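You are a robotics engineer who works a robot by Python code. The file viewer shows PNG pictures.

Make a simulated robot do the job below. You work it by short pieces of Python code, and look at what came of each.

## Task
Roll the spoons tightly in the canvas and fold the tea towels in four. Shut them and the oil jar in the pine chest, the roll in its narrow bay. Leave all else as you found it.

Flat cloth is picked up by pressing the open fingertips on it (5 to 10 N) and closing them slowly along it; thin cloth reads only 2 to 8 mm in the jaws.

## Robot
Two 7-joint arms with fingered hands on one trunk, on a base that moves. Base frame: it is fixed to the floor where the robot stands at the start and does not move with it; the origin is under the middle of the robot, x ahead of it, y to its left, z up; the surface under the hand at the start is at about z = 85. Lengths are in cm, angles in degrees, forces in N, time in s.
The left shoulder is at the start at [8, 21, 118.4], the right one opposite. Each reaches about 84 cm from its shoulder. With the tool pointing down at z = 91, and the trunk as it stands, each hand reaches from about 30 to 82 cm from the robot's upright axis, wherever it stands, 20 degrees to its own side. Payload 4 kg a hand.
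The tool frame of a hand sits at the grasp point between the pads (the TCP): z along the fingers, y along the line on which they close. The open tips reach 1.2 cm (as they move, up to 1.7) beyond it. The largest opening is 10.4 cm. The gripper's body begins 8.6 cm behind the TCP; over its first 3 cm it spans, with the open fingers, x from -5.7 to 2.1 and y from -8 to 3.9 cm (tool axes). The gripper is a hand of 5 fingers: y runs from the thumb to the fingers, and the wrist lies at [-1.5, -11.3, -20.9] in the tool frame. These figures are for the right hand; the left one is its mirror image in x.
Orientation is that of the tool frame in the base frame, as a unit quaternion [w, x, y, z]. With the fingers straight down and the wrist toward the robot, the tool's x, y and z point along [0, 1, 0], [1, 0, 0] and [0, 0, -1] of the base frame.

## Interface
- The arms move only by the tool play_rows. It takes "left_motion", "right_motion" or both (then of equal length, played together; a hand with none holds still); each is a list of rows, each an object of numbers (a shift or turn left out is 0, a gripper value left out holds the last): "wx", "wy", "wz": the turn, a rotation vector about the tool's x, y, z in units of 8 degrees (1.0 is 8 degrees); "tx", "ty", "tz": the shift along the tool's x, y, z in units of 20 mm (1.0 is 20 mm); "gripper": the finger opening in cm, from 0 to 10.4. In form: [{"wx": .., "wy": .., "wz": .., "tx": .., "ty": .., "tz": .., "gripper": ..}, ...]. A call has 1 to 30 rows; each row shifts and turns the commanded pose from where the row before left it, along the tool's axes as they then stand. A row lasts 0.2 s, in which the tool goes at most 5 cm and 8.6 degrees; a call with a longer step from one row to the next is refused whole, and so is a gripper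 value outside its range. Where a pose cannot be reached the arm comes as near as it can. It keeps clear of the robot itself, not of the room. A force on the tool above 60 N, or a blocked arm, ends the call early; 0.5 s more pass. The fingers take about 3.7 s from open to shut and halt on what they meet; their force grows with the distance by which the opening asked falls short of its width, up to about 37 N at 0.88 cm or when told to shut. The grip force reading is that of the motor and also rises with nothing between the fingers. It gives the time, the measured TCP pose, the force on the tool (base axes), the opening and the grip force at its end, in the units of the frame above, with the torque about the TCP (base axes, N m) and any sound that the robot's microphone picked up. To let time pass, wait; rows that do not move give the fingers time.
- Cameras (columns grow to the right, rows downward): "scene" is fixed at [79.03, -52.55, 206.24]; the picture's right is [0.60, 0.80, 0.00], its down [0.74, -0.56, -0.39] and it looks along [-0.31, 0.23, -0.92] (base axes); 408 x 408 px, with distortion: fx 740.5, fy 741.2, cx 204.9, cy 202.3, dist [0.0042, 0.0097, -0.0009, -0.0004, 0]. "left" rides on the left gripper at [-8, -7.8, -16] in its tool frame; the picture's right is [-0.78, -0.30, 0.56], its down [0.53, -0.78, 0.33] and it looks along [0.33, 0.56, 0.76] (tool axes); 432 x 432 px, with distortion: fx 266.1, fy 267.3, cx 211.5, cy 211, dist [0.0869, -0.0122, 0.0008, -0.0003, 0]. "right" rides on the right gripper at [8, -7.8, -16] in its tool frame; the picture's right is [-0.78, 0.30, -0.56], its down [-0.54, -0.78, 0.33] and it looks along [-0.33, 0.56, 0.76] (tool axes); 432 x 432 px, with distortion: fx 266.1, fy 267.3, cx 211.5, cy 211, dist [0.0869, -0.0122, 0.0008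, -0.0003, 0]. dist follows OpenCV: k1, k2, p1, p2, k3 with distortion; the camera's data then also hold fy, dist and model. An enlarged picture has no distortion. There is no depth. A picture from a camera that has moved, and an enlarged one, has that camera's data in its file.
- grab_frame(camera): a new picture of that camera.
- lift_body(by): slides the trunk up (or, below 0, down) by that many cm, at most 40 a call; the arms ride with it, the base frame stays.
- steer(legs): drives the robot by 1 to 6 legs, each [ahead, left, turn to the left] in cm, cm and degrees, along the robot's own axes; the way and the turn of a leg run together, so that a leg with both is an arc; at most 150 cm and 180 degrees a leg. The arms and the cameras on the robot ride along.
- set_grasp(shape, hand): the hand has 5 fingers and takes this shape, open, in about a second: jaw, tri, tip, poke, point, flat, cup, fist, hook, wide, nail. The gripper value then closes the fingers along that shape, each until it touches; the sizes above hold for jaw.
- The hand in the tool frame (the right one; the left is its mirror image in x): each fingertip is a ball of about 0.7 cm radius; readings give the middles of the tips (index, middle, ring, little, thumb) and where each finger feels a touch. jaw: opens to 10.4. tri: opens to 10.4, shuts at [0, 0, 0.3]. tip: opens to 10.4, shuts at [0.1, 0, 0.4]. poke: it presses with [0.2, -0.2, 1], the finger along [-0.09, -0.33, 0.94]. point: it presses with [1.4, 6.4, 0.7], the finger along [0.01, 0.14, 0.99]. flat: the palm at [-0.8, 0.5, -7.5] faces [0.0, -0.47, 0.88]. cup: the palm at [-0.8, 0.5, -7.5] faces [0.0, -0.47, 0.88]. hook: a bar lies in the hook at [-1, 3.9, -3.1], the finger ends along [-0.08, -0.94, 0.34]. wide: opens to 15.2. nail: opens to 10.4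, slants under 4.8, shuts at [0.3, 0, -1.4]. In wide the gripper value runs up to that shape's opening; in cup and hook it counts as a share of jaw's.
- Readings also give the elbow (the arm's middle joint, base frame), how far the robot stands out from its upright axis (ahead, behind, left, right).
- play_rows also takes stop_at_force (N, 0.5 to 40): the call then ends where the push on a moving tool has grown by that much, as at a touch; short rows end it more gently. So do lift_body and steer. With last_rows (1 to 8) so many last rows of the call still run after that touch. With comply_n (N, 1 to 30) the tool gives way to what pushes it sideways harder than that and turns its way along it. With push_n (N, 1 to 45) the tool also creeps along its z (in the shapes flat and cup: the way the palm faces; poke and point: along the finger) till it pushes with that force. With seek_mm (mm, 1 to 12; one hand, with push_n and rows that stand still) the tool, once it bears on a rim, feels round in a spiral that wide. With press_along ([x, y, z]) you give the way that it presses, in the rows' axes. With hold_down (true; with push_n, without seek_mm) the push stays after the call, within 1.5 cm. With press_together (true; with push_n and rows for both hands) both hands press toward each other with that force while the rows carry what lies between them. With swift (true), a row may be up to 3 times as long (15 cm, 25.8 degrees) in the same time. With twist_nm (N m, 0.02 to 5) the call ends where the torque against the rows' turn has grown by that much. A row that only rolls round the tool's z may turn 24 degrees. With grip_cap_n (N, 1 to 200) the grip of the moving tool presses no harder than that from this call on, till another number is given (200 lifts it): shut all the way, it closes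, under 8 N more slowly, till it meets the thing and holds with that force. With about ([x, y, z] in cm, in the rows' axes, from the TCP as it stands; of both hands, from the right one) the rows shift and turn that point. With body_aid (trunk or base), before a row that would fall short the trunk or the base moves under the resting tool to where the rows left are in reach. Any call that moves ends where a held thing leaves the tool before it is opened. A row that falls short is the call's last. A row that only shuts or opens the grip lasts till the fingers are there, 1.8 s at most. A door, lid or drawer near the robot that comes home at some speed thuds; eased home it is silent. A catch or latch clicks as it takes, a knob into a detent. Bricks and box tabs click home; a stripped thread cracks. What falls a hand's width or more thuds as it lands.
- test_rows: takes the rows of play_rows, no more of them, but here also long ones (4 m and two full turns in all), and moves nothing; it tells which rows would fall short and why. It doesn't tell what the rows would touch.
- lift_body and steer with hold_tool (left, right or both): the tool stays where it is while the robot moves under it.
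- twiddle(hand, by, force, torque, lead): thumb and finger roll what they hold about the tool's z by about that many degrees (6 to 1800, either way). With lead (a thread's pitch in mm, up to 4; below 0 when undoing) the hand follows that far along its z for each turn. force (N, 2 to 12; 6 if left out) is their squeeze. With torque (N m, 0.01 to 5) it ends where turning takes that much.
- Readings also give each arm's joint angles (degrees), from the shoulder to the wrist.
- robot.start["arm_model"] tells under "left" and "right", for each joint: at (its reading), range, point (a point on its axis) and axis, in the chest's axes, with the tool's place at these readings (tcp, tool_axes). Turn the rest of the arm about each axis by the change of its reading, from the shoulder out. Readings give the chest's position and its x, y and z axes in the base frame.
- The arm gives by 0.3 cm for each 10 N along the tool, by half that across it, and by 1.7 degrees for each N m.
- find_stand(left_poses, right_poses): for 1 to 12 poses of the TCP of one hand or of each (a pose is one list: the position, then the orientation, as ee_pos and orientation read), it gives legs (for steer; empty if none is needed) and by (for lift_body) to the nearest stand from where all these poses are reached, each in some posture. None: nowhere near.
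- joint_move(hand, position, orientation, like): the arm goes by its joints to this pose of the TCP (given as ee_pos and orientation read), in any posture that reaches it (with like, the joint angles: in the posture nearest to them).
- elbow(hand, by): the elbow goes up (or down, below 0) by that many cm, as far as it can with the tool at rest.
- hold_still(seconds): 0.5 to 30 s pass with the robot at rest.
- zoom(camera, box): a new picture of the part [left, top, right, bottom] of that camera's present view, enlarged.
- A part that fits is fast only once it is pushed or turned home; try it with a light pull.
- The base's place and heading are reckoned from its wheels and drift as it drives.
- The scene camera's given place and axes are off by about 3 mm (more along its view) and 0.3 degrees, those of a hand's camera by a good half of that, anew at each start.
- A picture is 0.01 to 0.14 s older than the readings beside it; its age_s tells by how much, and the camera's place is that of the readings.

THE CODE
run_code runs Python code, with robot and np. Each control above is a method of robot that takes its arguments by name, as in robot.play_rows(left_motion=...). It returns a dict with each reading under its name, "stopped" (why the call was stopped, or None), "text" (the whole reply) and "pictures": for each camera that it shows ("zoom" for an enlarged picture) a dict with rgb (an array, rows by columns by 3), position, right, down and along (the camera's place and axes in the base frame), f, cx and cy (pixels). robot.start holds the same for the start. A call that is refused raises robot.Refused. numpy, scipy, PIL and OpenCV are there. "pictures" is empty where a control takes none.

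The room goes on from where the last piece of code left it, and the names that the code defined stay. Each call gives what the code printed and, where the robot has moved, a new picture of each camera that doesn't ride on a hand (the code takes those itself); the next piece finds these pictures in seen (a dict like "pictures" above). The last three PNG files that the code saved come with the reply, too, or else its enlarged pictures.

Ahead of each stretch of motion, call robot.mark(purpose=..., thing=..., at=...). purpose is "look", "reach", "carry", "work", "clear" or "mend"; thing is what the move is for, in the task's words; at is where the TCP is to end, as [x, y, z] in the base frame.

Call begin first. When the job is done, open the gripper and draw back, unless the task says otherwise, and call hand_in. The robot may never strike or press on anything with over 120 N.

Request:
begin()

```text
The code runs in /workdir/runs/start0.
clock: 0.0
left_ee_pos: [42.67, -4.23, 114.3]
left_orientation: [-0.002, 0.706, 0.708, -0.001]
left_ft_force: [0.0, 0.0, 0.0]
left_wrist_torque: [0.0, 0.0, 0.0]
left_width: 10.37
left_gripper_force: 0.0
left_shape: jaw
left_fingertips: [[-0.56, 5.88, 0.31], [1.09, 5.87, 0.45], [2.88, 5.99, 0.03], [4.28, 5.7, -1.93], [0.04, -5.88, 0.19]]
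left_joint angles: [7.0, 110.7, -71.6, 96.2, 75.1, -105.2, 85.6]
left_elbow: [35.8, 26.3, 128.5]
right_ee_pos: [40.87, -42.93, 117.15]
right_orientation: [-0.002, 0.707, 0.707, 0.001]
right_ft_force: [0.0, 0.0, 0.0]
right_wrist_torque: [0.0, 0.0, 0.0]
right_width: 10.37
right_gripper_force: 0.0
right_shape: jaw
right_fingertips: [[0.61, 5.79, 0.33], [-1.12, 5.88, 0.43], [-2.8, 5.9, 0.03], [-4.36, 5.78, -1.93], [0.05, -5.87, 0.23]]
right_joint angles: [86.3, 90.9, -45.4, 95.9, 89.3, -97.7, 9.3]
right_elbow: [8.5, -51.0, 117.5]
trunk travel left (down, up): [-55.9, 28.1]
robot x, y, heading: [0.42, 0.14, -0.2]
stands out: [50.0, 27.0, 32.0, 57.0]
chest position: [0.26, -0.17, 118.43]
chest axes: [[1.0, 0.0, -0.0022], [0.0, 1.0, 0.0014], [0.0022, -0.0014, 1.0]]
at 0 s; pictures: scene
```

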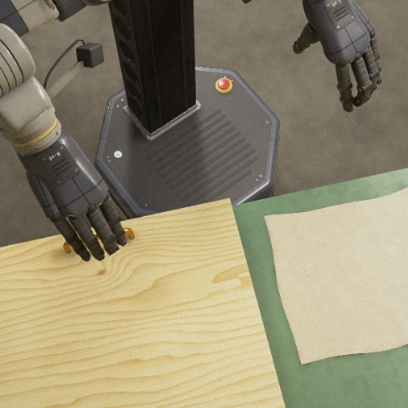

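```python
import numpy as np, json
from PIL import Image
print(robot.start.keys())
for k,v in robot.start.items():
    if k not in('pictures',): print(k, str(v)[:1500])
def save(p,name,s=2):
    im=Image.fromarray(p['rgb']); im=im.resize((im.width*s,im.height*s),Image.LANCZOS); im.save(name)
for c in ['scene','left','right']:
    r=robot.grab_frame(camera=c); p=r['pictures'][c]
    print(c,{k:v for k,v in p.items() if k!='rgb'})
    save(p,c+'.png')
```

```text
dict_keys(['stopped', 'text', 'clock', 'left_ee_pos', 'left_orientation', 'left_ft_force', 'left_wrist_torque', 'left_width', 'left_gripper_force', 'left_shape', 'left_fingertips', 'left_joint angles', 'left_elbow', 'right_ee_pos', 'right_orientation', 'right_ft_force', 'right_wrist_torque', 'right_width', 'right_gripper_force', 'right_shape', 'right_fingertips', 'right_joint angles', 'right_elbow', 'trunk travel left (down, up)', 'robot x, y, heading', 'stands out', 'chest position', 'chest axes', 'pictures', 'arm_model'])
stopped None
text clock: 0.0
left_ee_pos: [42.67, -4.23, 114.3]
left_orientation: [-0.002, 0.706, 0.708, -0.001]
left_ft_force: [0.0, 0.0, 0.0]
left_wrist_torque: [0.0, 0.0, 0.0]
left_width: 10.37
left_gripper_force: 0.0
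left_shape: jaw
left_fingertips: [[-0.56, 5.88, 0.31], [1.09, 5.87, 0.45], [2.88, 5.99, 0.03], [4.28, 5.7, -1.93], [0.04, -5.88, 0.19]]
left_joint angles: [7.0, 110.7, -71.6, 96.2, 75.1, -105.2, 85.6]
left_elbow: [35.8, 26.3, 128.5]
right_ee_pos: [40.87, -42.93, 117.15]
right_orientation: [-0.002, 0.707, 0.707, 0.001]
right_ft_force: [0.0, 0.0, 0.0]
right_wrist_torque: [0.0, 0.0, 0.0]
right_width: 10.37
right_gripper_force: 0.0
right_shape: jaw
right_fingertips: [[0.61, 5.79, 0.33], [-1.12, 5.88, 0.43], [-2.8, 5.9, 0.03], [-4.36, 5.78, -1.93], [0.05, -5.87, 0.23]]
right_joint angles: [86.3, 90.9, -45.4, 95.9, 89.3, -97.7, 9.3]
right_elbow: [8.5, -51.0, 117.5]
trunk travel left (down, up): [-55.9, 28.1]
robot x, y, heading: [0.42, 0.14, -0.2]
stands out: [50.0, 27.0, 32.0, 57.0]
chest position: [0.26, -0.17, 118.43]
chest axes: [[1.0, 0.0, -0.0022], [0.0, 1.0, 0.0014], [0.0022, -0.0014, 1.0]]
clock 0.0
left_ee_pos [42.67, -4.23, 114.3]
left_orientation [-0.002, 0.706, 0.708, -0.001]
left_ft_force [0.0, 0.0, 0.0]
left_wrist_torque [0.0, 0.0, 0.0]
left_width 10.37
left_gripper_force 0.0
left_shape jaw
left_fingertips [[-0.56, 5.88, 0.31], [1.09, 5.87, 0.45], [2.88, 5.99, 0.03], [4.28, 5.7, -1.93], [0.04, -5.88, 0.19]]
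left_joint angles [7.0, 110.7, -71.6, 96.2, 75.1, -105.2, 85.6]
left_elbow [35.8, 26.3, 128.5]
right_ee_pos [40.87, -42.93, 117.15]
right_orientation [-0.002, 0.707, 0.707, 0.001]
right_ft_force [0.0, 0.0, 0.0]
right_wrist_torque [0.0, 0.0, 0.0]
right_width 10.37
right_gripper_force 0.0
right_shape jaw
right_fingertips [[0.61, 5.79, 0.33], [-1.12, 5.88, 0.43], [-2.8, 5.9, 0.03], [-4.36, 5.78, -1.93], [0.05, -5.87, 0.23]]
right_joint angles [86.3, 90.9, -45.4, 95.9, 89.3, -97.7, 9.3]
right_elbow [8.5, -51.0, 117.5]
trunk travel left (down, up) [-55.9, 28.1]
robot x, y, heading [0.42, 0.14, -0.2]
stands out [50.0, 27.0, 32.0, 57.0]
chest position [0.26, -0.17, 118.43]
chest axes [[1.0, 0.0, -0.0022], [0.0, 1.0, 0.0014], [0.0022, -0.0014, 1.0]]
arm_model {'left': {'at': [6.95, 110.75, -71.63, 96.23, 75.13, -105.2, 85.6], 'range': [[-107.0, 107.0], [-66.0, 124.0], [-147.0, 147.0], [2.0, 147.0], [-164.0, 164.0], [-115.0, 115.0], [-172.0, 172.0]], 'point': [[7.72, 21.18, 7.0], [7.74, 21.17, 0.0], [16.09, 22.19, 3.2], [35.56, 26.49, 10.09], [32.78, 17.24, 11.77], [30.79, -2.38, 16.98], [35.01, -2.39, 11.4]], 'axis': [[-0.0022, 0.0014, 1.0], [0.121, -0.9926, 0.0017], [-0.9275, -0.1137, -0.3561], [0.3738, -0.2733, -0.8863], [0.0973, 0.9619, -0.2556], [-0.7956, -0.0791, -0.6006], [-0.6025, 0.0004, 0.7981]], 'slides': [False, False, False, False, False, False, False], 'tcp': [42.16, -3.9, -3.93], 'tool_axes': [[-0.0017, 1.0, -0.0018], [1.0, 0.0017, 0.0009], [0.0009, -0.0018, -1.0]]}, 'right': {'at': [86.28, 90.87, -45.41, 95.91, 89.31, -97.72, 9.29], 'range': [[-107.0, 107.0], [-66.0, 124.0], [-147.0, 147.0], [2.0, 147.0], [-164.0, 164.0], [-115.0, 115.0], [-172.0, 172.0]], 'point': [[7.72, -20.82, 7.06], [7.74, -20.83, 0.06], [8.32, -29.81, 0.21], [8.27, -50.88, -0.85], [14.69, -47.37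, 5.68], [28.93, -44.1, 19.91], [33.16, -44.09, 14.34]], 'axis': [[0.0022, -0.0014, -1.0], [-0.9979, -0.065, -0.0021], [0.0649, -0.9977, 0.0168], [-0.7028, -0.0338, 0.7105], [0.6979, 0.1603, 0.698], [0.129, -0.9868, 0.0977], [0.6044, 0.0001, -0.7967]], 'slides': [False, False, False, False, False, False, False], 'tcp': [40.35, -42.59, -0.97], 'tool_axes': [[-0.0003, 1.0, -0.0001], [1.0, 0.0003, 0.0032], [0.0032, -0.0001, -1.0]]}}
scene {'position': array([ 79.03, -52.55, 206.24]), 'right': array([0.6024, 0.7982, 0.    ]), 'down': array([ 0.7356, -0.5551, -0.3883]), 'along': array([-0.31  ,  0.2339, -0.9215]), 'f': 740.5, 'cx': 204.9, 'cy': 202.3, 'fy': 741.2, 'dist': array([ 0.0042,  0.0097, -0.0009, -0.0004,  0.    ]), 'model': 'radial', 'age_s': 0.116}
left {'position': array([ 34.98, -12.38, 130.31]), 'right': array([-0.2958, -0.7762, -0.5567]), 'down': array([-0.7791,  0.5332, -0.3295]), 'along': array([ 0.5526,  0.3363, -0.7625]), 'f': 266.1, 'cx': 211.5, 'cy': 211.0, 'fy': 267.3, 'dist': array([ 0.0869, -0.0122,  0.0008, -0.0003,  0.    ]), 'model': 'radial', 'age_s': 0.134}
right {'position': array([ 33.16, -35.03, 133.31]), 'right': array([ 0.2973, -0.7774,  0.5544]), 'down': array([-0.7765, -0.5347, -0.3334]), 'along': array([ 0.5556, -0.3314, -0.7625]), 'f': 266.1, 'cx': 211.5, 'cy': 211.0, 'fy': 267.3, 'dist': array([ 0.0869, -0.0122,  0.0008, -0.0003,  0.    ]), 'model': 'radial', 'age_s': 0.128}
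at 0 s; pictures: scene.png, left.png, right.png
```

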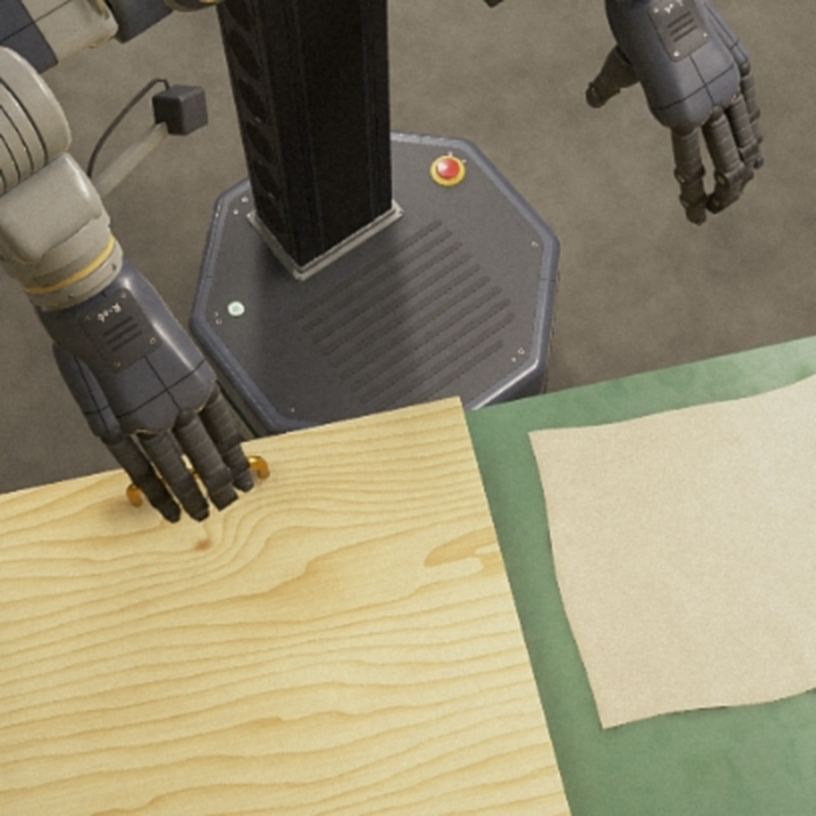

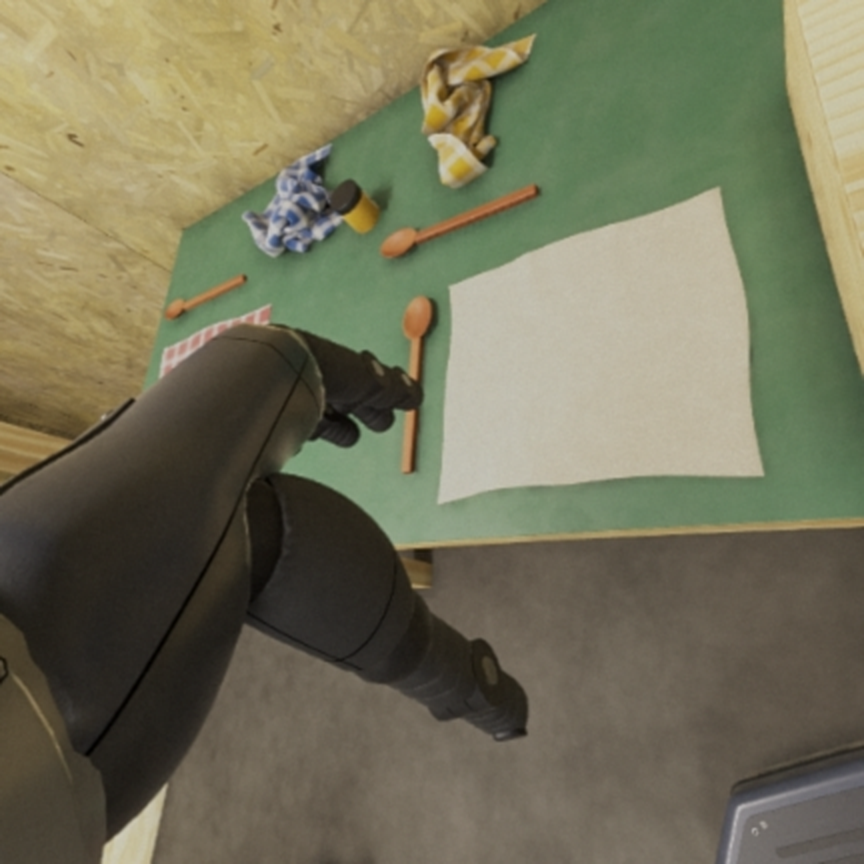

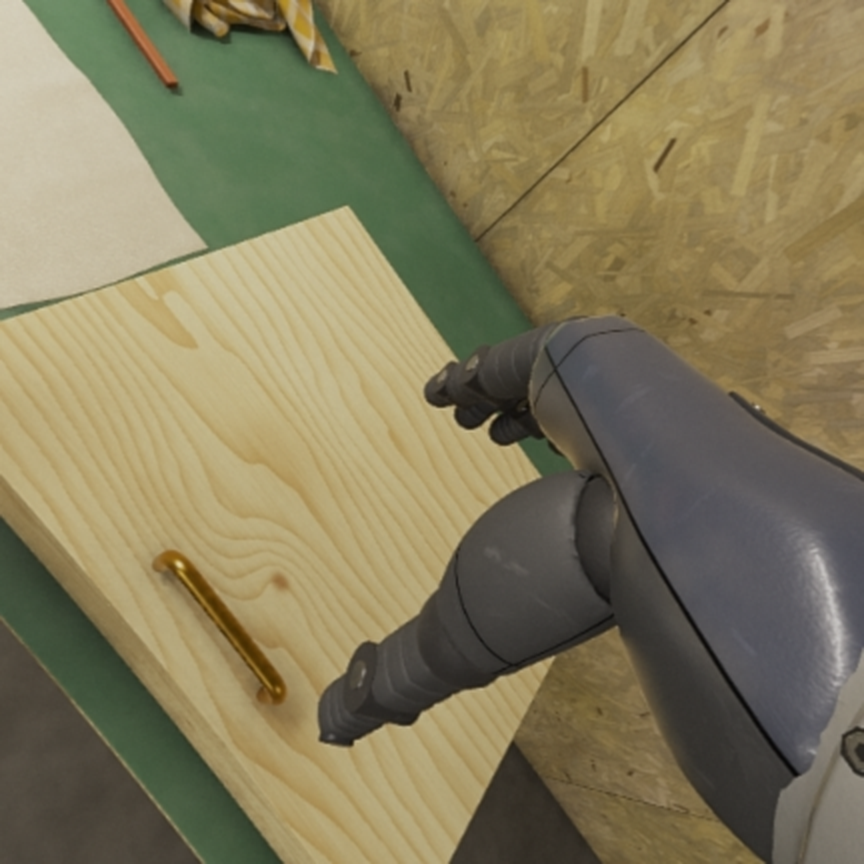

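```python
import cv2
from scipy.spatial.transform import Rotation as Rot
def grab(c):
    return robot.grab_frame(camera=c)['pictures'][c]
def zoom(c,box):
    return robot.zoom(camera=c,box=box)['pictures']['zoom']
def ray(p,u,v):
    if 'dist' in p and p.get('dist') is not None and np.any(p['dist']):
        K=np.array([[p['f'],0,p['cx']],[0,p.get('fy',p['f']),p['cy']],[0,0,1.]])
        x,y=cv2.undistortPoints(np.array([[[u,v]]],float),K,np.array(p['dist'],float))[0,0]
    else:
        x=(u-p['cx'])/p['f']; y=(v-p['cy'])/p.get('fy',p['f'])
    d=np.array(p['along'])+x*np.array(p['right'])+y*np.array(p['down'])
    return np.array(p['position'],float),d/np.linalg.norm(d)
def onz(p,u,v,z):
    o,d=ray(p,u,v); return o+d*(z-o[2])/d[2]
def proj(p,P):
    P=np.atleast_2d(np.array(P,float))-p['position']
    X=np.stack([P@p['right'],P@p['down'],P@p['along']],1)
    x=X[:,0]/X[:,2]; y=X[:,1]/X[:,2]
    if p.get('dist') is not None:
        k1,k2,p1,p2,k3=p['dist']; r2=x*x+y*y; s=1+k1*r2+k2*r2*r2+k3*r2**3
        x,y=x*s+2*p1*x*y+p2*(r2+2*x*x), y*s+p1*(r2+2*y*y)+2*p2*x*y
    return np.stack([x*p['f']+p['cx'],y*p.get('fy',p['f'])+p['cy']],1)
def tri(*obs):
    A=np.zeros((3,3));b=np.zeros(3);R=[]
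    for p,u,v in obs:
        o,d=ray(p,u,v);M=np.eye(3)-np.outer(d,d);A+=M;b+=M@o;R.append((o,M))
    X=np.linalg.solve(A,b)
    return X,[round(float(np.linalg.norm(M@(X-o))),2) for o,M in R]
np.set_printoptions(precision=2,suppress=True)
S0=grab('scene');L0=grab('left');R0=grab('right')
# canvas corners
print('near right',tri((S0,530/2,433/2),(L0,764/2,476/2)))
print('far right',tri((S0,603/2,729/2),(L0,720/2,187/2),(R0,207/2,247/2)))
z1=zoom('left',[60,40,220,200]); save(z1,'a.png',2)
print({k:v for k,v in z1.items() if k!='rgb'},z1['rgb'].shape)
z2=zoom('left',[170,0,300,130]); save(z2,'b.png',2)
z3=zoom('right',[0,200,232,432]); save(z3,'c.png',2)
```

```text
near right (array([ 46.72, -15.63,  85.83]), [0.51, 0.51])
far right (array([ 70.39, -26.96,  85.68]), [0.4, 0.47, 0.09])
{'position': array([ 34.98, -12.38, 130.31]), 'right': array([-0.3 , -0.78, -0.56]), 'down': array([-0.78,  0.53, -0.33]), 'along': array([ 0.55,  0.34, -0.76]), 'f': 736.1, 'cx': 408.4, 'cy': 459.3, 'age_s': 0.134} (432, 432, 3)
at 0 s; pictures: a.png, b.png, c.png
```

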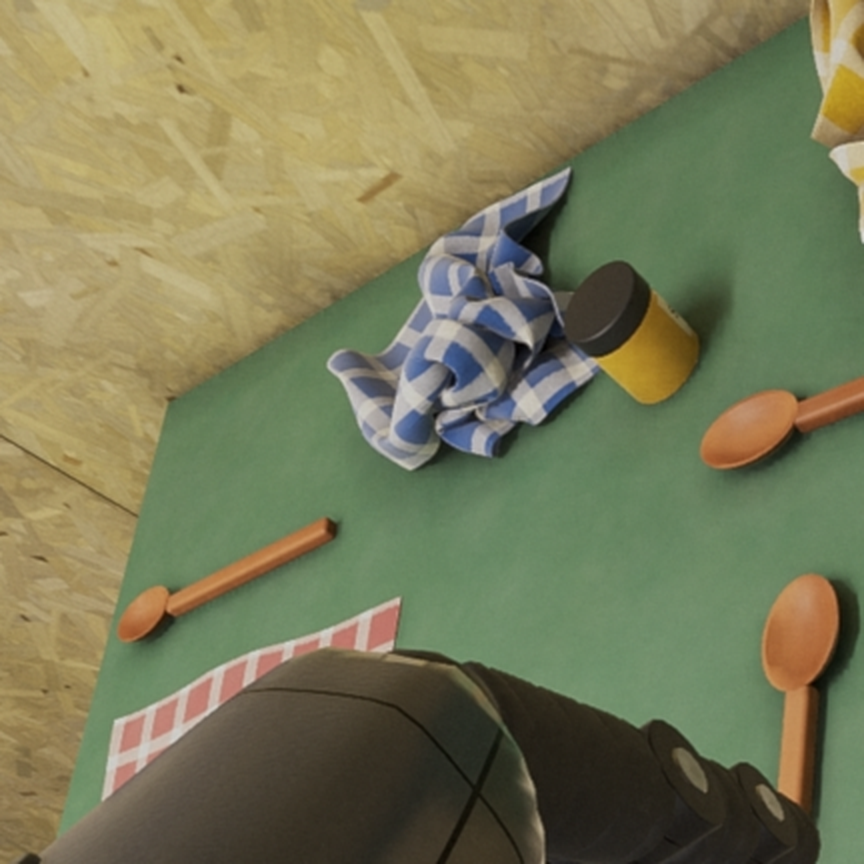

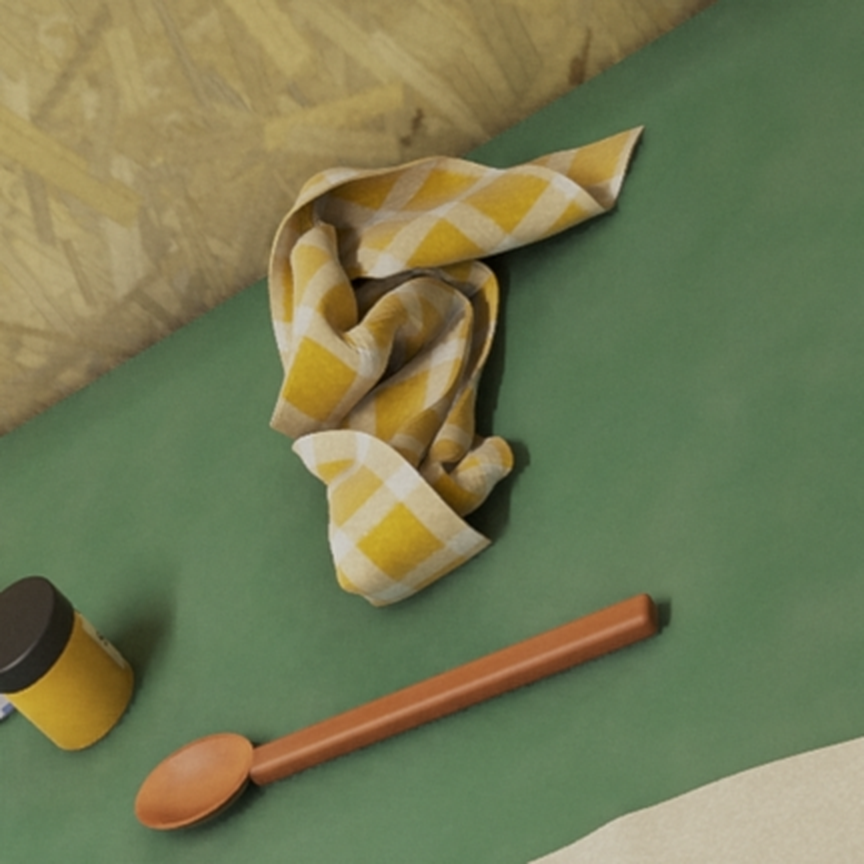

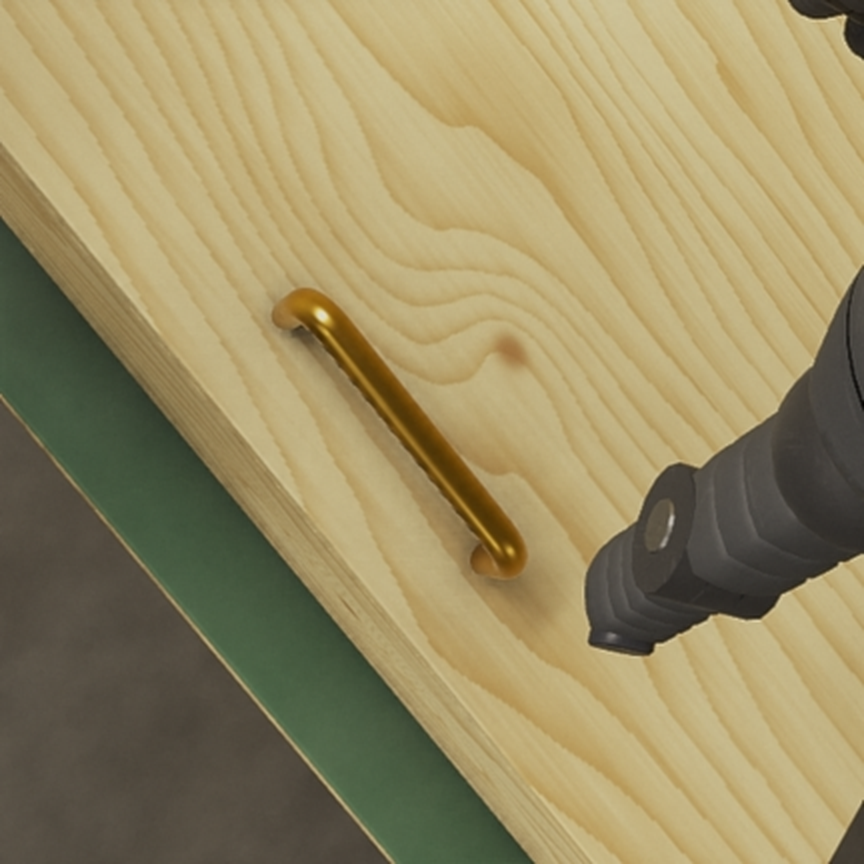

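```python
from PIL import ImageDraw
def ortho(p,z,xr,yr,s=6,grid=10,name=None):
    # picture: up = +x, left = +y
    xs=np.arange(xr[1],xr[0],-1/s); ys=np.arange(yr[1],yr[0],-1/s)
    X,Y=np.meshgrid(xs,ys,indexing='ij')
    P=np.stack([X.ravel(),Y.ravel(),np.full(X.size,z)],1)
    uv=proj(p,P)
    Q=P-p['position']; dep=Q@p['along']
    r2=((Q@p['right'])**2+(Q@p['down'])**2)/dep**2
    uv[(dep<=0)|(r2>2.2)]=-10
    im=cv2.remap(p['rgb'],uv[:,0].reshape(X.shape).astype('f4'),uv[:,1].reshape(X.shape).astype('f4'),cv2.INTER_CUBIC)
    im=Image.fromarray(im); d=ImageDraw.Draw(im,'RGBA')
    if grid:
        for x in range(int(np.ceil(xr[0]/grid)*grid),int(xr[1])+1,grid):
            v=(xr[1]-x)*s; d.line([(0,v),(im.width,v)],fill=(255,255,255,90)); d.text((2,v+1),str(x),fill=(255,255,0,255))
        for y in range(int(np.ceil(yr[0]/grid)*grid),int(yr[1])+1,grid):
            u=(yr[1]-y)*s; d.line([(u,0),(u,im.height)],fill=(255,255,255,90)); d.text((u+2,2),str(y),fill=(0,255,255,255))
    if name: im.save(name)
    return im
ortho(L0,85,(20,150),(-60,110),6,name='a.png')
ortho(R0,85,(20,150),(-110,30),6,name='b.png')
print('lid corner near left',tri((S0,459/2,396/2),(L0,864/2,377/2)))
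print('handle L',tri((S0,262/2,472/2),(z3,288/2,318/2)))
print('knot',tri((S0,203/2,545/2),(z3,512/2,349/2)))
```

```text
lid corner near left (array([ 44.93, -21.34,  98.71]), [0.49, 0.49])
handle L (array([ 39.96, -37.9 ,  97.58]), [0.3, 0.3])
knot (array([ 42.14, -44.84,  97.67]), [0.25, 0.25])
at 0 s; pictures: a.png, b.png
```

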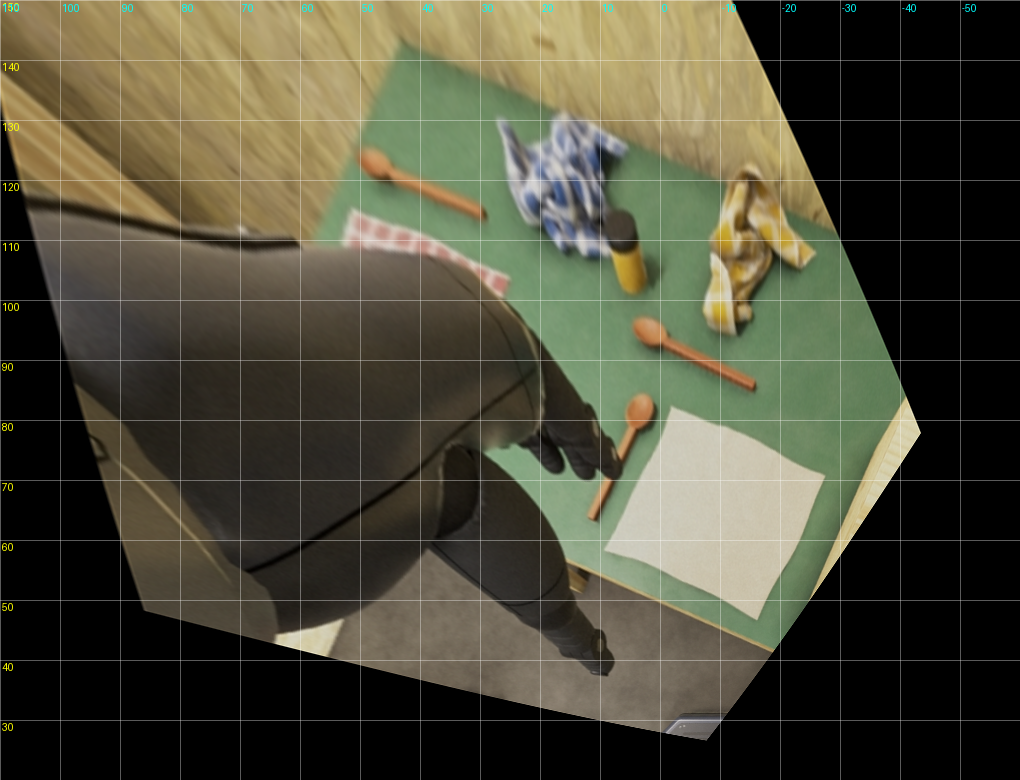

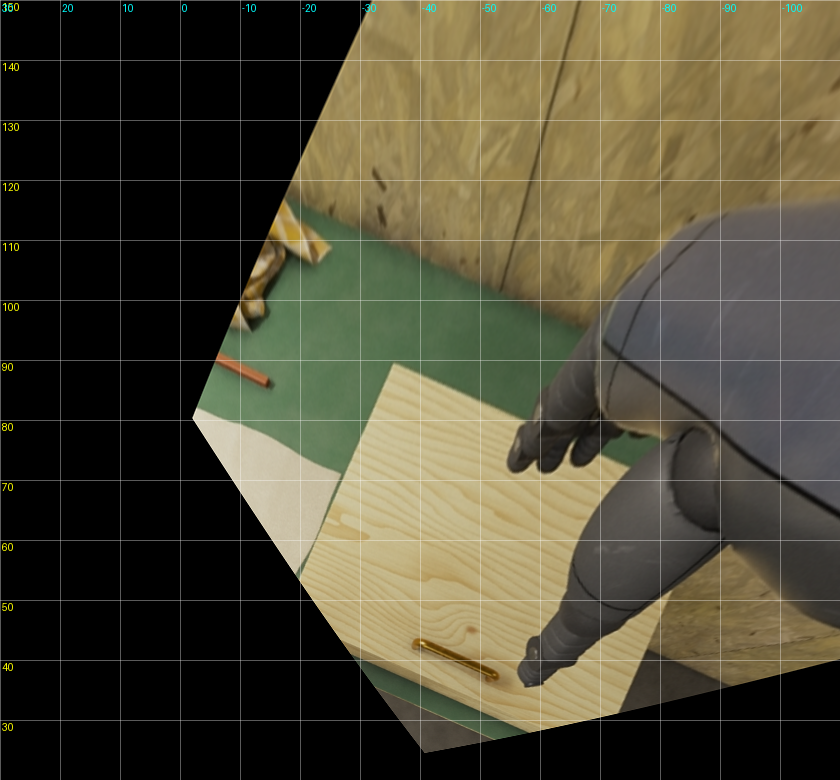

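```python
za=zoom('left',[150,230,270,350]); save(za,'a.png',2)
zb=zoom('left',[332,0,432,200]); save(zb,'b.png',2)
zc=zoom('left',[0,160,140,300]); save(zc,'c.png',2)
# table front edge
for uv in [(400,548),(600,537),(860,522)]:
    print(onz(L0,uv[0]/2,uv[1]/2,85))
for uv in [(470,410),(640,372),(812,337)]:
    print(onz(S0,uv[0]/2,uv[1]/2,85))
for uv in [(2,620),(100,738),(198,860)]:
    print(onz(R0,uv[0]/2,uv[1]/2,85))
print('lid')
for uv in [(350,206),(2,321),(2,474),(308,860),(452,860),(553,658)]:
    print(onz(R0,uv[0]/2,uv[1]/2,97.6))
for uv in [(459,396),(2,494),(568,812)]:
    print(onz(S0,uv[0]/2,uv[1]/2,97.6))
```

```text
[56.23 15.09 85.  ]
[47.93 -3.69 85.  ]
[ 41.58 -18.72  85.  ]
[ 41.88 -17.83  85.  ]
[48.15 -3.39 85.  ]
[54.9  11.29 85.  ]
[ 35.42 -32.64  85.  ]
[ 31.2  -42.01  85.  ]
[ 26.83 -51.94  85.  ]
lid
[ 74.96 -35.7   97.6 ]
[ 48.19 -23.82  97.6 ]
[ 40.8  -28.95  97.6 ]
[ 29.72 -53.52  97.6 ]
[ 31.92 -63.38  97.6 ]
[ 46.6  -69.57  97.6 ]
[ 44.25 -21.39  97.6 ]
[ 29.43 -54.76  97.6 ]
[ 74.45 -34.95  97.6 ]
at 0 s; pictures: a.png, b.png, c.png
```

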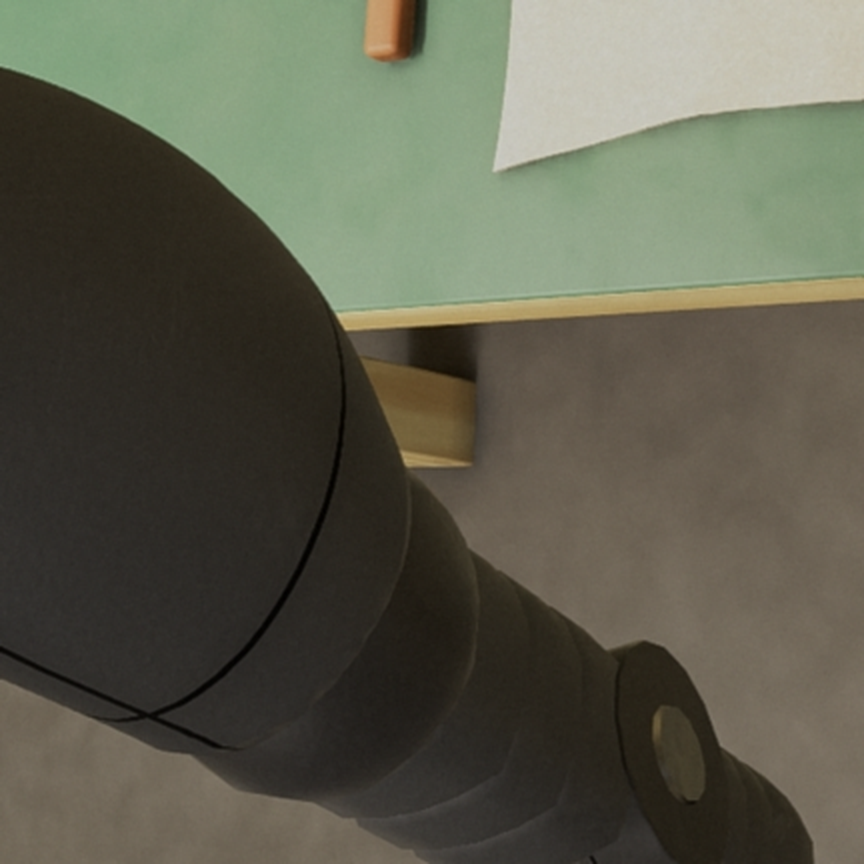

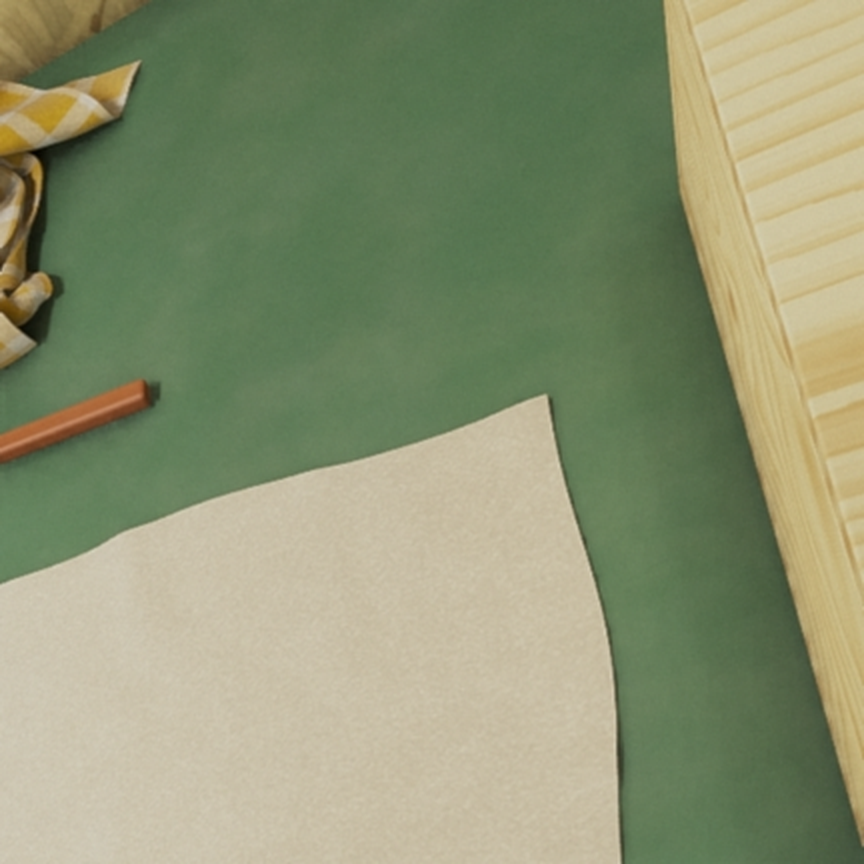

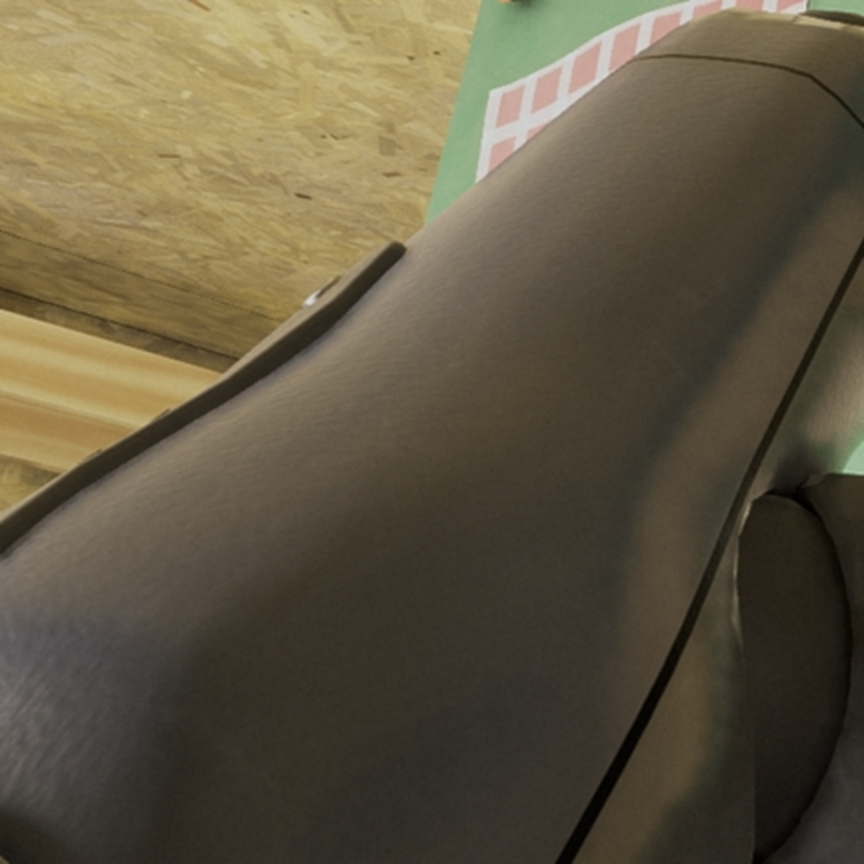

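```python
TH=np.radians(-23.68)
RT=Rot.from_euler('z',TH).as_matrix()   # table frame -> base frame
OFF=np.zeros(3)  # told = RT@true + OFF
def T2B(p): return RT@np.array(p,float)+OFF
def B2T(p): return RT.T@(np.array(p,float)-OFF)
def q2R(q): return Rot.from_quat([q[1],q[2],q[3],q[0]]).as_matrix()
def R2q(R):
    q=Rot.from_matrix(R).as_quat(); return [float(q[3]),float(q[0]),float(q[1]),float(q[2])]
DOWN=np.array([[0,1,0],[1,0,0],[0,0,-1.]])
def ori(yaw=0,pitch=0,roll=0):
    # table frame. pitch>0: fingers point away (along the hand's y); roll>0: fingers point to the hand's left
    return Rot.from_euler('z',yaw,degrees=True).as_matrix()@Rot.from_euler('y',-pitch,degrees=True).as_matrix()@Rot.from_euler('x',roll,degrees=True).as_matrix()@DOWN
ST=dict(robot.start)
def upd(r):
    global ST
    for k,v in r.items():
        if k!='pictures': ST[k]=v
    return r
def pose(h):
    return B2T(ST[h+'_ee_pos']), RT.T@q2R(ST[h+'_orientation'])
def base():
    x,y,a=ST['robot x, y, heading']; p=B2T([x,y,0]); return p[0],p[1],a-np.degrees(np.arctan2(RT[1,0],RT[0,0]))
def camT(p):
    q=dict(p); q['position']=B2T(p['position'])
    for k in('right','down','along'): q[k]=RT.T@np.array(p[k])
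    return q
def G(c): return camT(grab(c))
def Z(c,box): return camT(zoom(c,[int(round(b)) for b in box]))
def leg_to(u,v,hd=0):
    bu,bv,ba=base(); t=np.radians(hd-ba)
    d=Rot.from_euler('z',-ba,degrees=True).apply([u-bu,v-bv,0])
    if abs(t)>1e-4:
        d=Rot.from_euler('z',-t/2).apply(d)*(t/2)/np.sin(t/2)
    return [round(float(d[0]),2),round(float(d[1]),2),round(float(np.degrees(t)),2)]
def ypr(R):
    e=Rot.from_matrix(R@DOWN.T).as_euler('ZYX',degrees=True); return np.array([e[0],-e[1],e[2]])
def show(hs=('left','right')):
    for h in hs:
        p,R=pose(h)
        print(h,'p',p,'ypr',ypr(R).round(1),'F',(RT.T@np.array(ST[h+'_ft_force'])).round(1),'w',ST[h+'_width'],'gf',ST[h+'_gripper_force'],'elb',B2T(ST[h+'_elbow']).round(0),'J',ST[h+'_joint angles'])
    print('base',np.round(base(),2),'chest z',ST['chest position'][2],'t',ST['clock'],'stopped',ST['stopped'])
def mark(purpose,thing,at): robot.mark(purpose=purpose,thing=thing,at=[round(float(a),1) for a in T2B(at)])
def P7(p,R): return [float(a) for a in T2B(p)]+R2q(RT@R)
S0T,L0T,R0T=camT(S0),camT(L0),camT(R0)
zs=Z('scene',[50,200,150,300]); save(zs,'a.png',2)
print('leg foot',onz(L0T,433/2,588/2,0))
print(leg_to(20,-3))
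for phi,al in [(0,20),(50,0),(100,-30),(100,-40)]:
    f=np.radians(phi); c=np.array([83-31*np.cos(f)+3.5*np.sin(f),-24,96.5+31*np.sin(f)+3.5*np.cos(f)])
    r=robot.find_stand(right_poses=[P7(c,ori(0,al))]); print(phi,al,c,r['text'])
```

```text
leg foot [49.86 87.43  0.  ]
[18.72, -7.28, -23.48]
0 20 [ 52. -24. 100.] legs: []
by: 0.0
50 0 [ 65.75 -24.   122.5 ] legs: []
by: 0.0
100 -30 [ 91.83 -24.   126.42] legs: [[30.0, -22.5, 0.0]]
by: 10.0
100 -40 [ 91.83 -24.   126.42] legs: [[37.5, -15.0, 0.0]]
by: 10.0
at 0 s; pictures: scene, a.png
```

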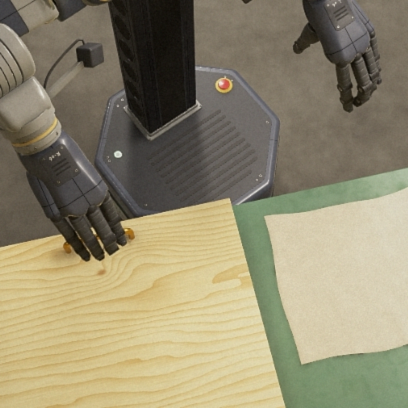

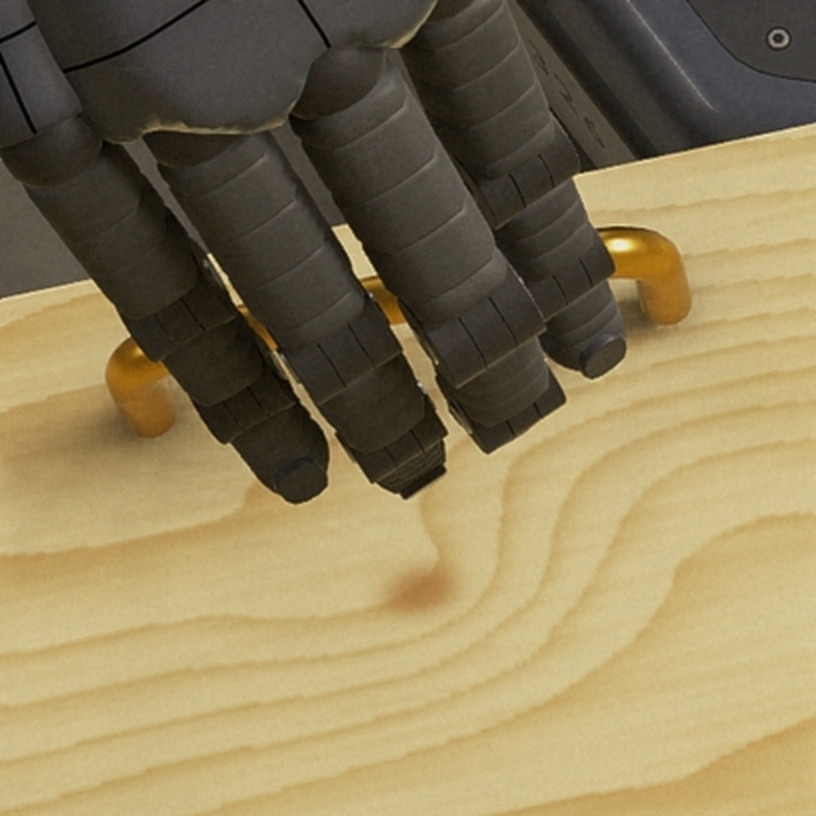

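```python
z3T=camT(z3)
print('L base',tri((zs,665/2,305/2),(z3T,288/2,320/2)))
print('L top',tri((zs,655/2,250/2),(z3T,308/2,307/2)))
print('R base',tri((zs,148/2,420/2),(z3T,487/2,562/2)))
print('R top',tri((zs,130/2,362/2),(z3T,510/2,556/2)))
print('knot',tri((zs,420/2,590/2),(z3T,512/2,349/2)))
for uv in [(2,145),(590,860),(2,218),(530,860)]:
    print(onz(z3T,uv[0]/2,uv[1]/2,97.6), ray(z3T,uv[0]/2,uv[1]/2))
AM=robot.start['arm_model']
def fk(h,q):
    m=AM[h]; T=np.eye(4); pts=[]
    for i in range(7):
        a=np.array(m['axis'][i]); a/=np.linalg.norm(a); p=np.array(m['point'][i])
        R=Rot.from_rotvec(a*np.radians(q[i]-m['at'][i])).as_matrix()
        Ti=np.eye(4); Ti[:3,:3]=R; Ti[:3,3]=p-R@p
        pts.append(T[:3,:3]@p+T[:3,3]); T=T@Ti
    return T[:3,:3]@np.array(m['tcp'])+T[:3,3], T[:3,:3]@np.array(m['tool_axes']).T, np.array(pts)
from scipy.optimize import least_squares
def ik(h,p,R,bs,cz,q0=None,n=6):
    # p,R table frame; bs=(u,v,heading)
    Rb=Rot.from_euler('z',bs[2],degrees=True).as_matrix()
    pl=Rb.T@(np.array(p)-[bs[0],bs[1],cz]); Rl=Rb.T@R
    rg=np.array(AM[h]['range']); best=None; rs=np.random.RandomState(0)
    for k in range(n):
        qi=np.array(q0 if (k==0 and q0 is not None) else (AM[h]['at'] if k==0 else rs.uniform(rg[:,0]*.7,rg[:,1]*.7)),float)
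        qi=np.clip(qi,rg[:,0]+4,rg[:,1]-4)
        def f(q):
            a,b,_=fk(h,q); return np.r_[a-pl,20*Rot.from_matrix(b@Rl.T).as_rotvec(),0.001*(q-qi)]
        s=least_squares(f,qi,bounds=(rg[:,0]+3,rg[:,1]-3))
        e=np.linalg.norm(s.fun[:6])
        if best is None or e<best[0]: best=(e,s.x)
        if e<0.05: break
    pts=fk(h,best[1])[2]
    return round(best[0],2),best[1].round(0),(Rb@pts[3]+[bs[0],bs[1],cz]).round(0)
for bu in (20,25):
  for cz in (118,130,140):
    print(bu,cz)
    for phi,al in [(0,20),(50,0),(90,-25),(100,-35)]:
        f=np.radians(phi); c=np.array([83-31*np.cos(f)+3.5*np.sin(f),-24,96.5+31*np.sin(f)+3.5*np.cos(f)])
        print('  ',phi,ik('right',c,ori(0,al),(bu,-3,0),cz))
```

```text
L base (array([ 51.88, -18.68,  97.1 ]), [0.34, 0.34])
L top (array([ 51.9 , -18.65, 100.07]), [0.4, 0.4])
R base (array([ 51.95, -28.63,  97.54]), [0.32, 0.32])
R top (array([ 51.89, -28.32, 100.43]), [0.18, 0.18])
knot (array([ 56.59, -24.14,  97.71]), [0.25, 0.25])
[ 48.92 -10.18  97.6 ] (array([ 44.44, -18.76, 133.31]), array([ 0.12,  0.23, -0.97]))
[ 48.91 -37.74  97.6 ] (array([ 44.44, -18.76, 133.31]), array([ 0.11, -0.47, -0.88]))
[ 47.82 -11.97  97.6 ] (array([ 44.44, -18.76, 133.31]), array([ 0.09,  0.19, -0.98]))
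[ 47.74 -36.15  97.6 ] (array([ 44.44, -18.76, 133.31]), array([ 0.08, -0.44, -0.9 ]))
20 118
   0 (np.float64(5.85), array([ 99.,  92., -90., 144.,  58., -51.,  54.]), array([ 21., -53., 119.]))
   50 (np.float64(0.0), array([ 57., 112., -51.,  97.,  91., -99.,  46.]), array([ 42., -48., 128.]))
   90 (np.float64(4.36), array([   1.,  119.,   25.,    5.,  -25., -102.,   -2.]), array([ 55., -23., 131.]))
   100 (np.float64(9.67), array([  0., 116.,  29.,   5., -29., -98.,  -1.]), array([ 55., -23., 130.]))
20 130
   0 (np.float64(0.0), array([ -2., -47.,   7., 142.,   9., -39.,  -4.]), array([  5., -24., 111.]))
   50 (np.float64(0.0), array([ 57.,  93., -60., 113.,  74., -95.,  51.]), array([ 43., -50., 131.]))
   90 (np.float64(0.9), array([  1., 108.,  21.,   5., -21., -99.,  -2.]), array([ 57., -23., 138.]))
   100 (np.float64(6.58), array([  0., 106.,  27.,   5., -27., -94.,  -2.]), array([ 57., -23., 137.]))
20 140
   0 (np.float64(0.0), array([ 51., -49., -10., 123.,  49., -42., -75.]), array([ 12.,  -6., 122.]))
   50 (np.float64(0.0), array([ 59.,  74., -71., 119.,  54., -91.,  49.]), array([ 41., -49., 131.]))
   90 (np.float64(0.0), array([ 11.,  97., -68.,  20.,  70., -92.,   8.]), array([ 57., -31., 143.]))
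   100 (np.float64(5.05), array([  0.,  97.,  25.,   5., -25., -88.,  -2.]), array([ 58., -23., 142.]))
25 118
   0 (np.float64(7.83), array([-10., -63.,  61., 144., 100., -49., -44.]), array([  6., -27., 105.]))
   50 (np.float64(0.0), array([ 65., 115., -46., 105.,  99., -99.,  50.]), array([ 43., -50., 129.]))
   90 (np.float64(1.52), array([   1.,  121.,   22.,    5.,  -22., -110.,   -2.]), array([ 60., -23., 132.]))
   100 (np.float64(6.78), array([   0.,  117.,   27.,    5.,  -28., -106.,   -2.]), array([ 60., -23., 130.]))
25 130
   0 (np.float64(0.24), array([  53.,  -63.,   -0.,  144., -124.,   55.,  103.]), array([ 16.,  -2., 118.]))
   50 (np.float64(0.0), array([ 63.,  95., -56., 122.,  80., -97.,  56.]), array([ 45., -51., 131.]))
   90 (np.float64(0.0), array([  18.,  106.,  -66.,   33.,   75., -105.,   14.]), array([ 60., -35., 138.]))
   100 (np.float64(3.48), array([   1.,  107.,   24.,    5.,  -24., -102.,   -2.]), array([ 62., -23., 137.]))
25 140
   0 (np.float64(0.0), array([ -4., -59.,   5., 125.,   3.,  -9.,   1.]), array([  6., -26., 126.]))
   50 (np.float64(0.0), array([ 64.,  73., -71., 129.,  56., -95.,  53.]), array([ 43., -50., 131.]))
   90 (np.float64(0.0), array([ 24.,  94., -69.,  47.,  74., -97.,  20.]), array([ 59., -38., 141.]))
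   100 (np.float64(1.86), array([  1.,  97.,  22.,   5., -22., -96.,  -2.]), array([ 63., -23., 142.]))
at 0 s; pictures: none, as the robot has not moved
```

```python
from scipy.spatial.transform import Slerp
from scipy.ndimage import gaussian_filter1d
def dense(h,wps,step,astep,smooth,start=None):
    p0,R0_=pose(h) if start is None else start
    P=[p0];Rs=[R0_];g=[None]
    for w in wps:
        P.append(np.array(w[0],float) if w[0] is not None else P[-1]); Rs.append(w[1] if len(w)>1 and w[1] is not None else Rs[-1]); g.append(w[2] if len(w)>2 else None)
    d=[max(np.linalg.norm(P[i+1]-P[i])/step,np.degrees(Rot.from_matrix(Rs[i].T@Rs[i+1]).magnitude())/astep,1e-3) for i in range(len(P)-1)]
    return np.array(P),Rs,g,np.array(d)
def sample(P,Rs,g,d,N,smooth,ease=True):
    s=np.r_[0,np.cumsum(d)]; M=400; ss=np.linspace(0,s[-1],M)
    X=np.stack([np.interp(ss,s,P[:,k]) for k in range(3)],1)
    if smooth>0 and len(P)>2:
        sg=smooth*M/s[-1]; pad=min(int(4*sg)+1,M-1)
        Y=np.r_[2*X[0]-X[pad:0:-1],X,2*X[-1]-X[-2:-pad-2:-1]]
        X=gaussian_filter1d(Y,sg,axis=0,mode='nearest')[pad:pad+M]; X[0]=P[0]; X[-1]=P[-1]
    w=np.ones(N)
    if ease and N>=4: w[0]=w[-1]=0.5
    t=np.cumsum(w)/w.sum()*s[-1]; t[-1]=s[-1]
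    sl=Slerp(s,Rot.from_matrix(np.array(Rs)))
    out=[]
    for k,ti in enumerate(t):
        tp=0 if k==0 else t[k-1]
        gi=None
        for j in range(1,len(s)):
            if s[j-1]<ti-1e-9 and g[j] is not None: gi=g[j]
        out.append((np.array([np.interp(ti,ss,X[:,k2]) for k2 in range(3)]),sl(min(ti,s[-1])).as_matrix(),gi))
    return out
def torows(h,seq,start=None):
    p,R=pose(h) if start is None else start; rows=[]
    for q,Q,g in seq:
        t=R.T@(q-p)/2; w=np.degrees(Rot.from_matrix(R.T@Q).as_rotvec())/8
        r=dict(tx=float(t[0]),ty=float(t[1]),tz=float(t[2]),wx=float(w[0]),wy=float(w[1]),wz=float(w[2]))
        if g is not None: r['gripper']=float(g)
        rows.append(r); p,R=q,Q
    return rows
def plan(left=None,right=None,step=3.5,astep=7.0,smooth=0.8,sync=False,ease=True,nmin=1):
    D={h:dense(h,w,step,astep,smooth) for h,w in(('left',left),('right',right)) if w is not None}
    if sync and len(D)==2:
        d=np.maximum(D['left'][3],D['right'][3]); D={h:D[h][:3]+(d,) for h in D}
    tot=max(D[h][3].sum() for h in D); N=max(int(np.ceil(tot)),nmin)
    if ease and N>=3: N+=1
    return {h+'_motion':torows(h,sample(*D[h],N,smooth,ease)) for h in D}
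def extra(r):
    keys=('clock','left_','right_','trunk travel','robot x','stands out','chest ')
    t=[l for l in r['text'].split('\n') if not l.startswith(keys) or 'touch' in l or 'feel' in l]
    if t: print('  |',' / '.join(t))
def play(rows,**kw):
    N=len(next(iter(rows.values())))
    nch=int(np.ceil(N/30)); L=int(np.ceil(N/nch))
    for i in range(0,N,L):
        r=upd(robot.play_rows(**{k:v[i:i+L] for k,v in rows.items()},**kw)); extra(r)
        if r['stopped']: print('STOPPED',r['stopped']); break
    return r
def move(left=None,right=None,step=3.5,astep=7.0,smooth=0.8,sync=False,ease=True,nmin=1,**kw):
    return play(plan(left,right,step,astep,smooth,sync,ease,nmin),**kw)
def test(left=None,right=None,step=3.5,astep=7.0,smooth=0.8,sync=False):
    rows=plan(left,right,step,astep,smooth,sync)
    while len(next(iter(rows.values())))>30:
        step*=1.3; astep*=1.3; rows=plan(left,right,step,astep,smooth,sync)
    t=robot.test_rows(**rows)['text']; print('TEST',t); return t
def steer(u,v,hd=0,**kw):
    r=upd(robot.steer(legs=[leg_to(u,v,hd)],**kw)); extra(r); return r
def lift(by,**kw):
    r=upd(robot.lift_body(by=by,**kw)); extra(r); return r
mark('reach','pine chest',[55,-46,127])
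lift(12)
steer(13,-3)
show()
L1=G('left');R1=G('right');S1=G('scene')
save(L1,'a.png');save(R1,'b.png');save(S1,'c.png')
```

```text
left p [ 55.99  -6.56 126.25] ypr [ 1.3 -0.4  0.3] F [-1.3  1.5  3. ] w 10.37 gf 0.0 elb [ 48.  24. 140.] J [6.9, 110.9, -71.7, 96.0, 75.4, -105.2, 85.5]
right p [ 54.95 -45.29 129.01] ypr [ 1.1 -0.2  0.3] F [ 1.1 -1.4  0.8] w 10.37 gf 0.0 elb [ 23. -54. 130.] J [86.2, 90.9, -45.5, 95.7, 89.4, -97.7, 9.2]
base [13.5  -3.04  1.08] chest z 130.39 t 4.2 stopped None
at 4 s; pictures: scene, a.png, b.png, c.png
```

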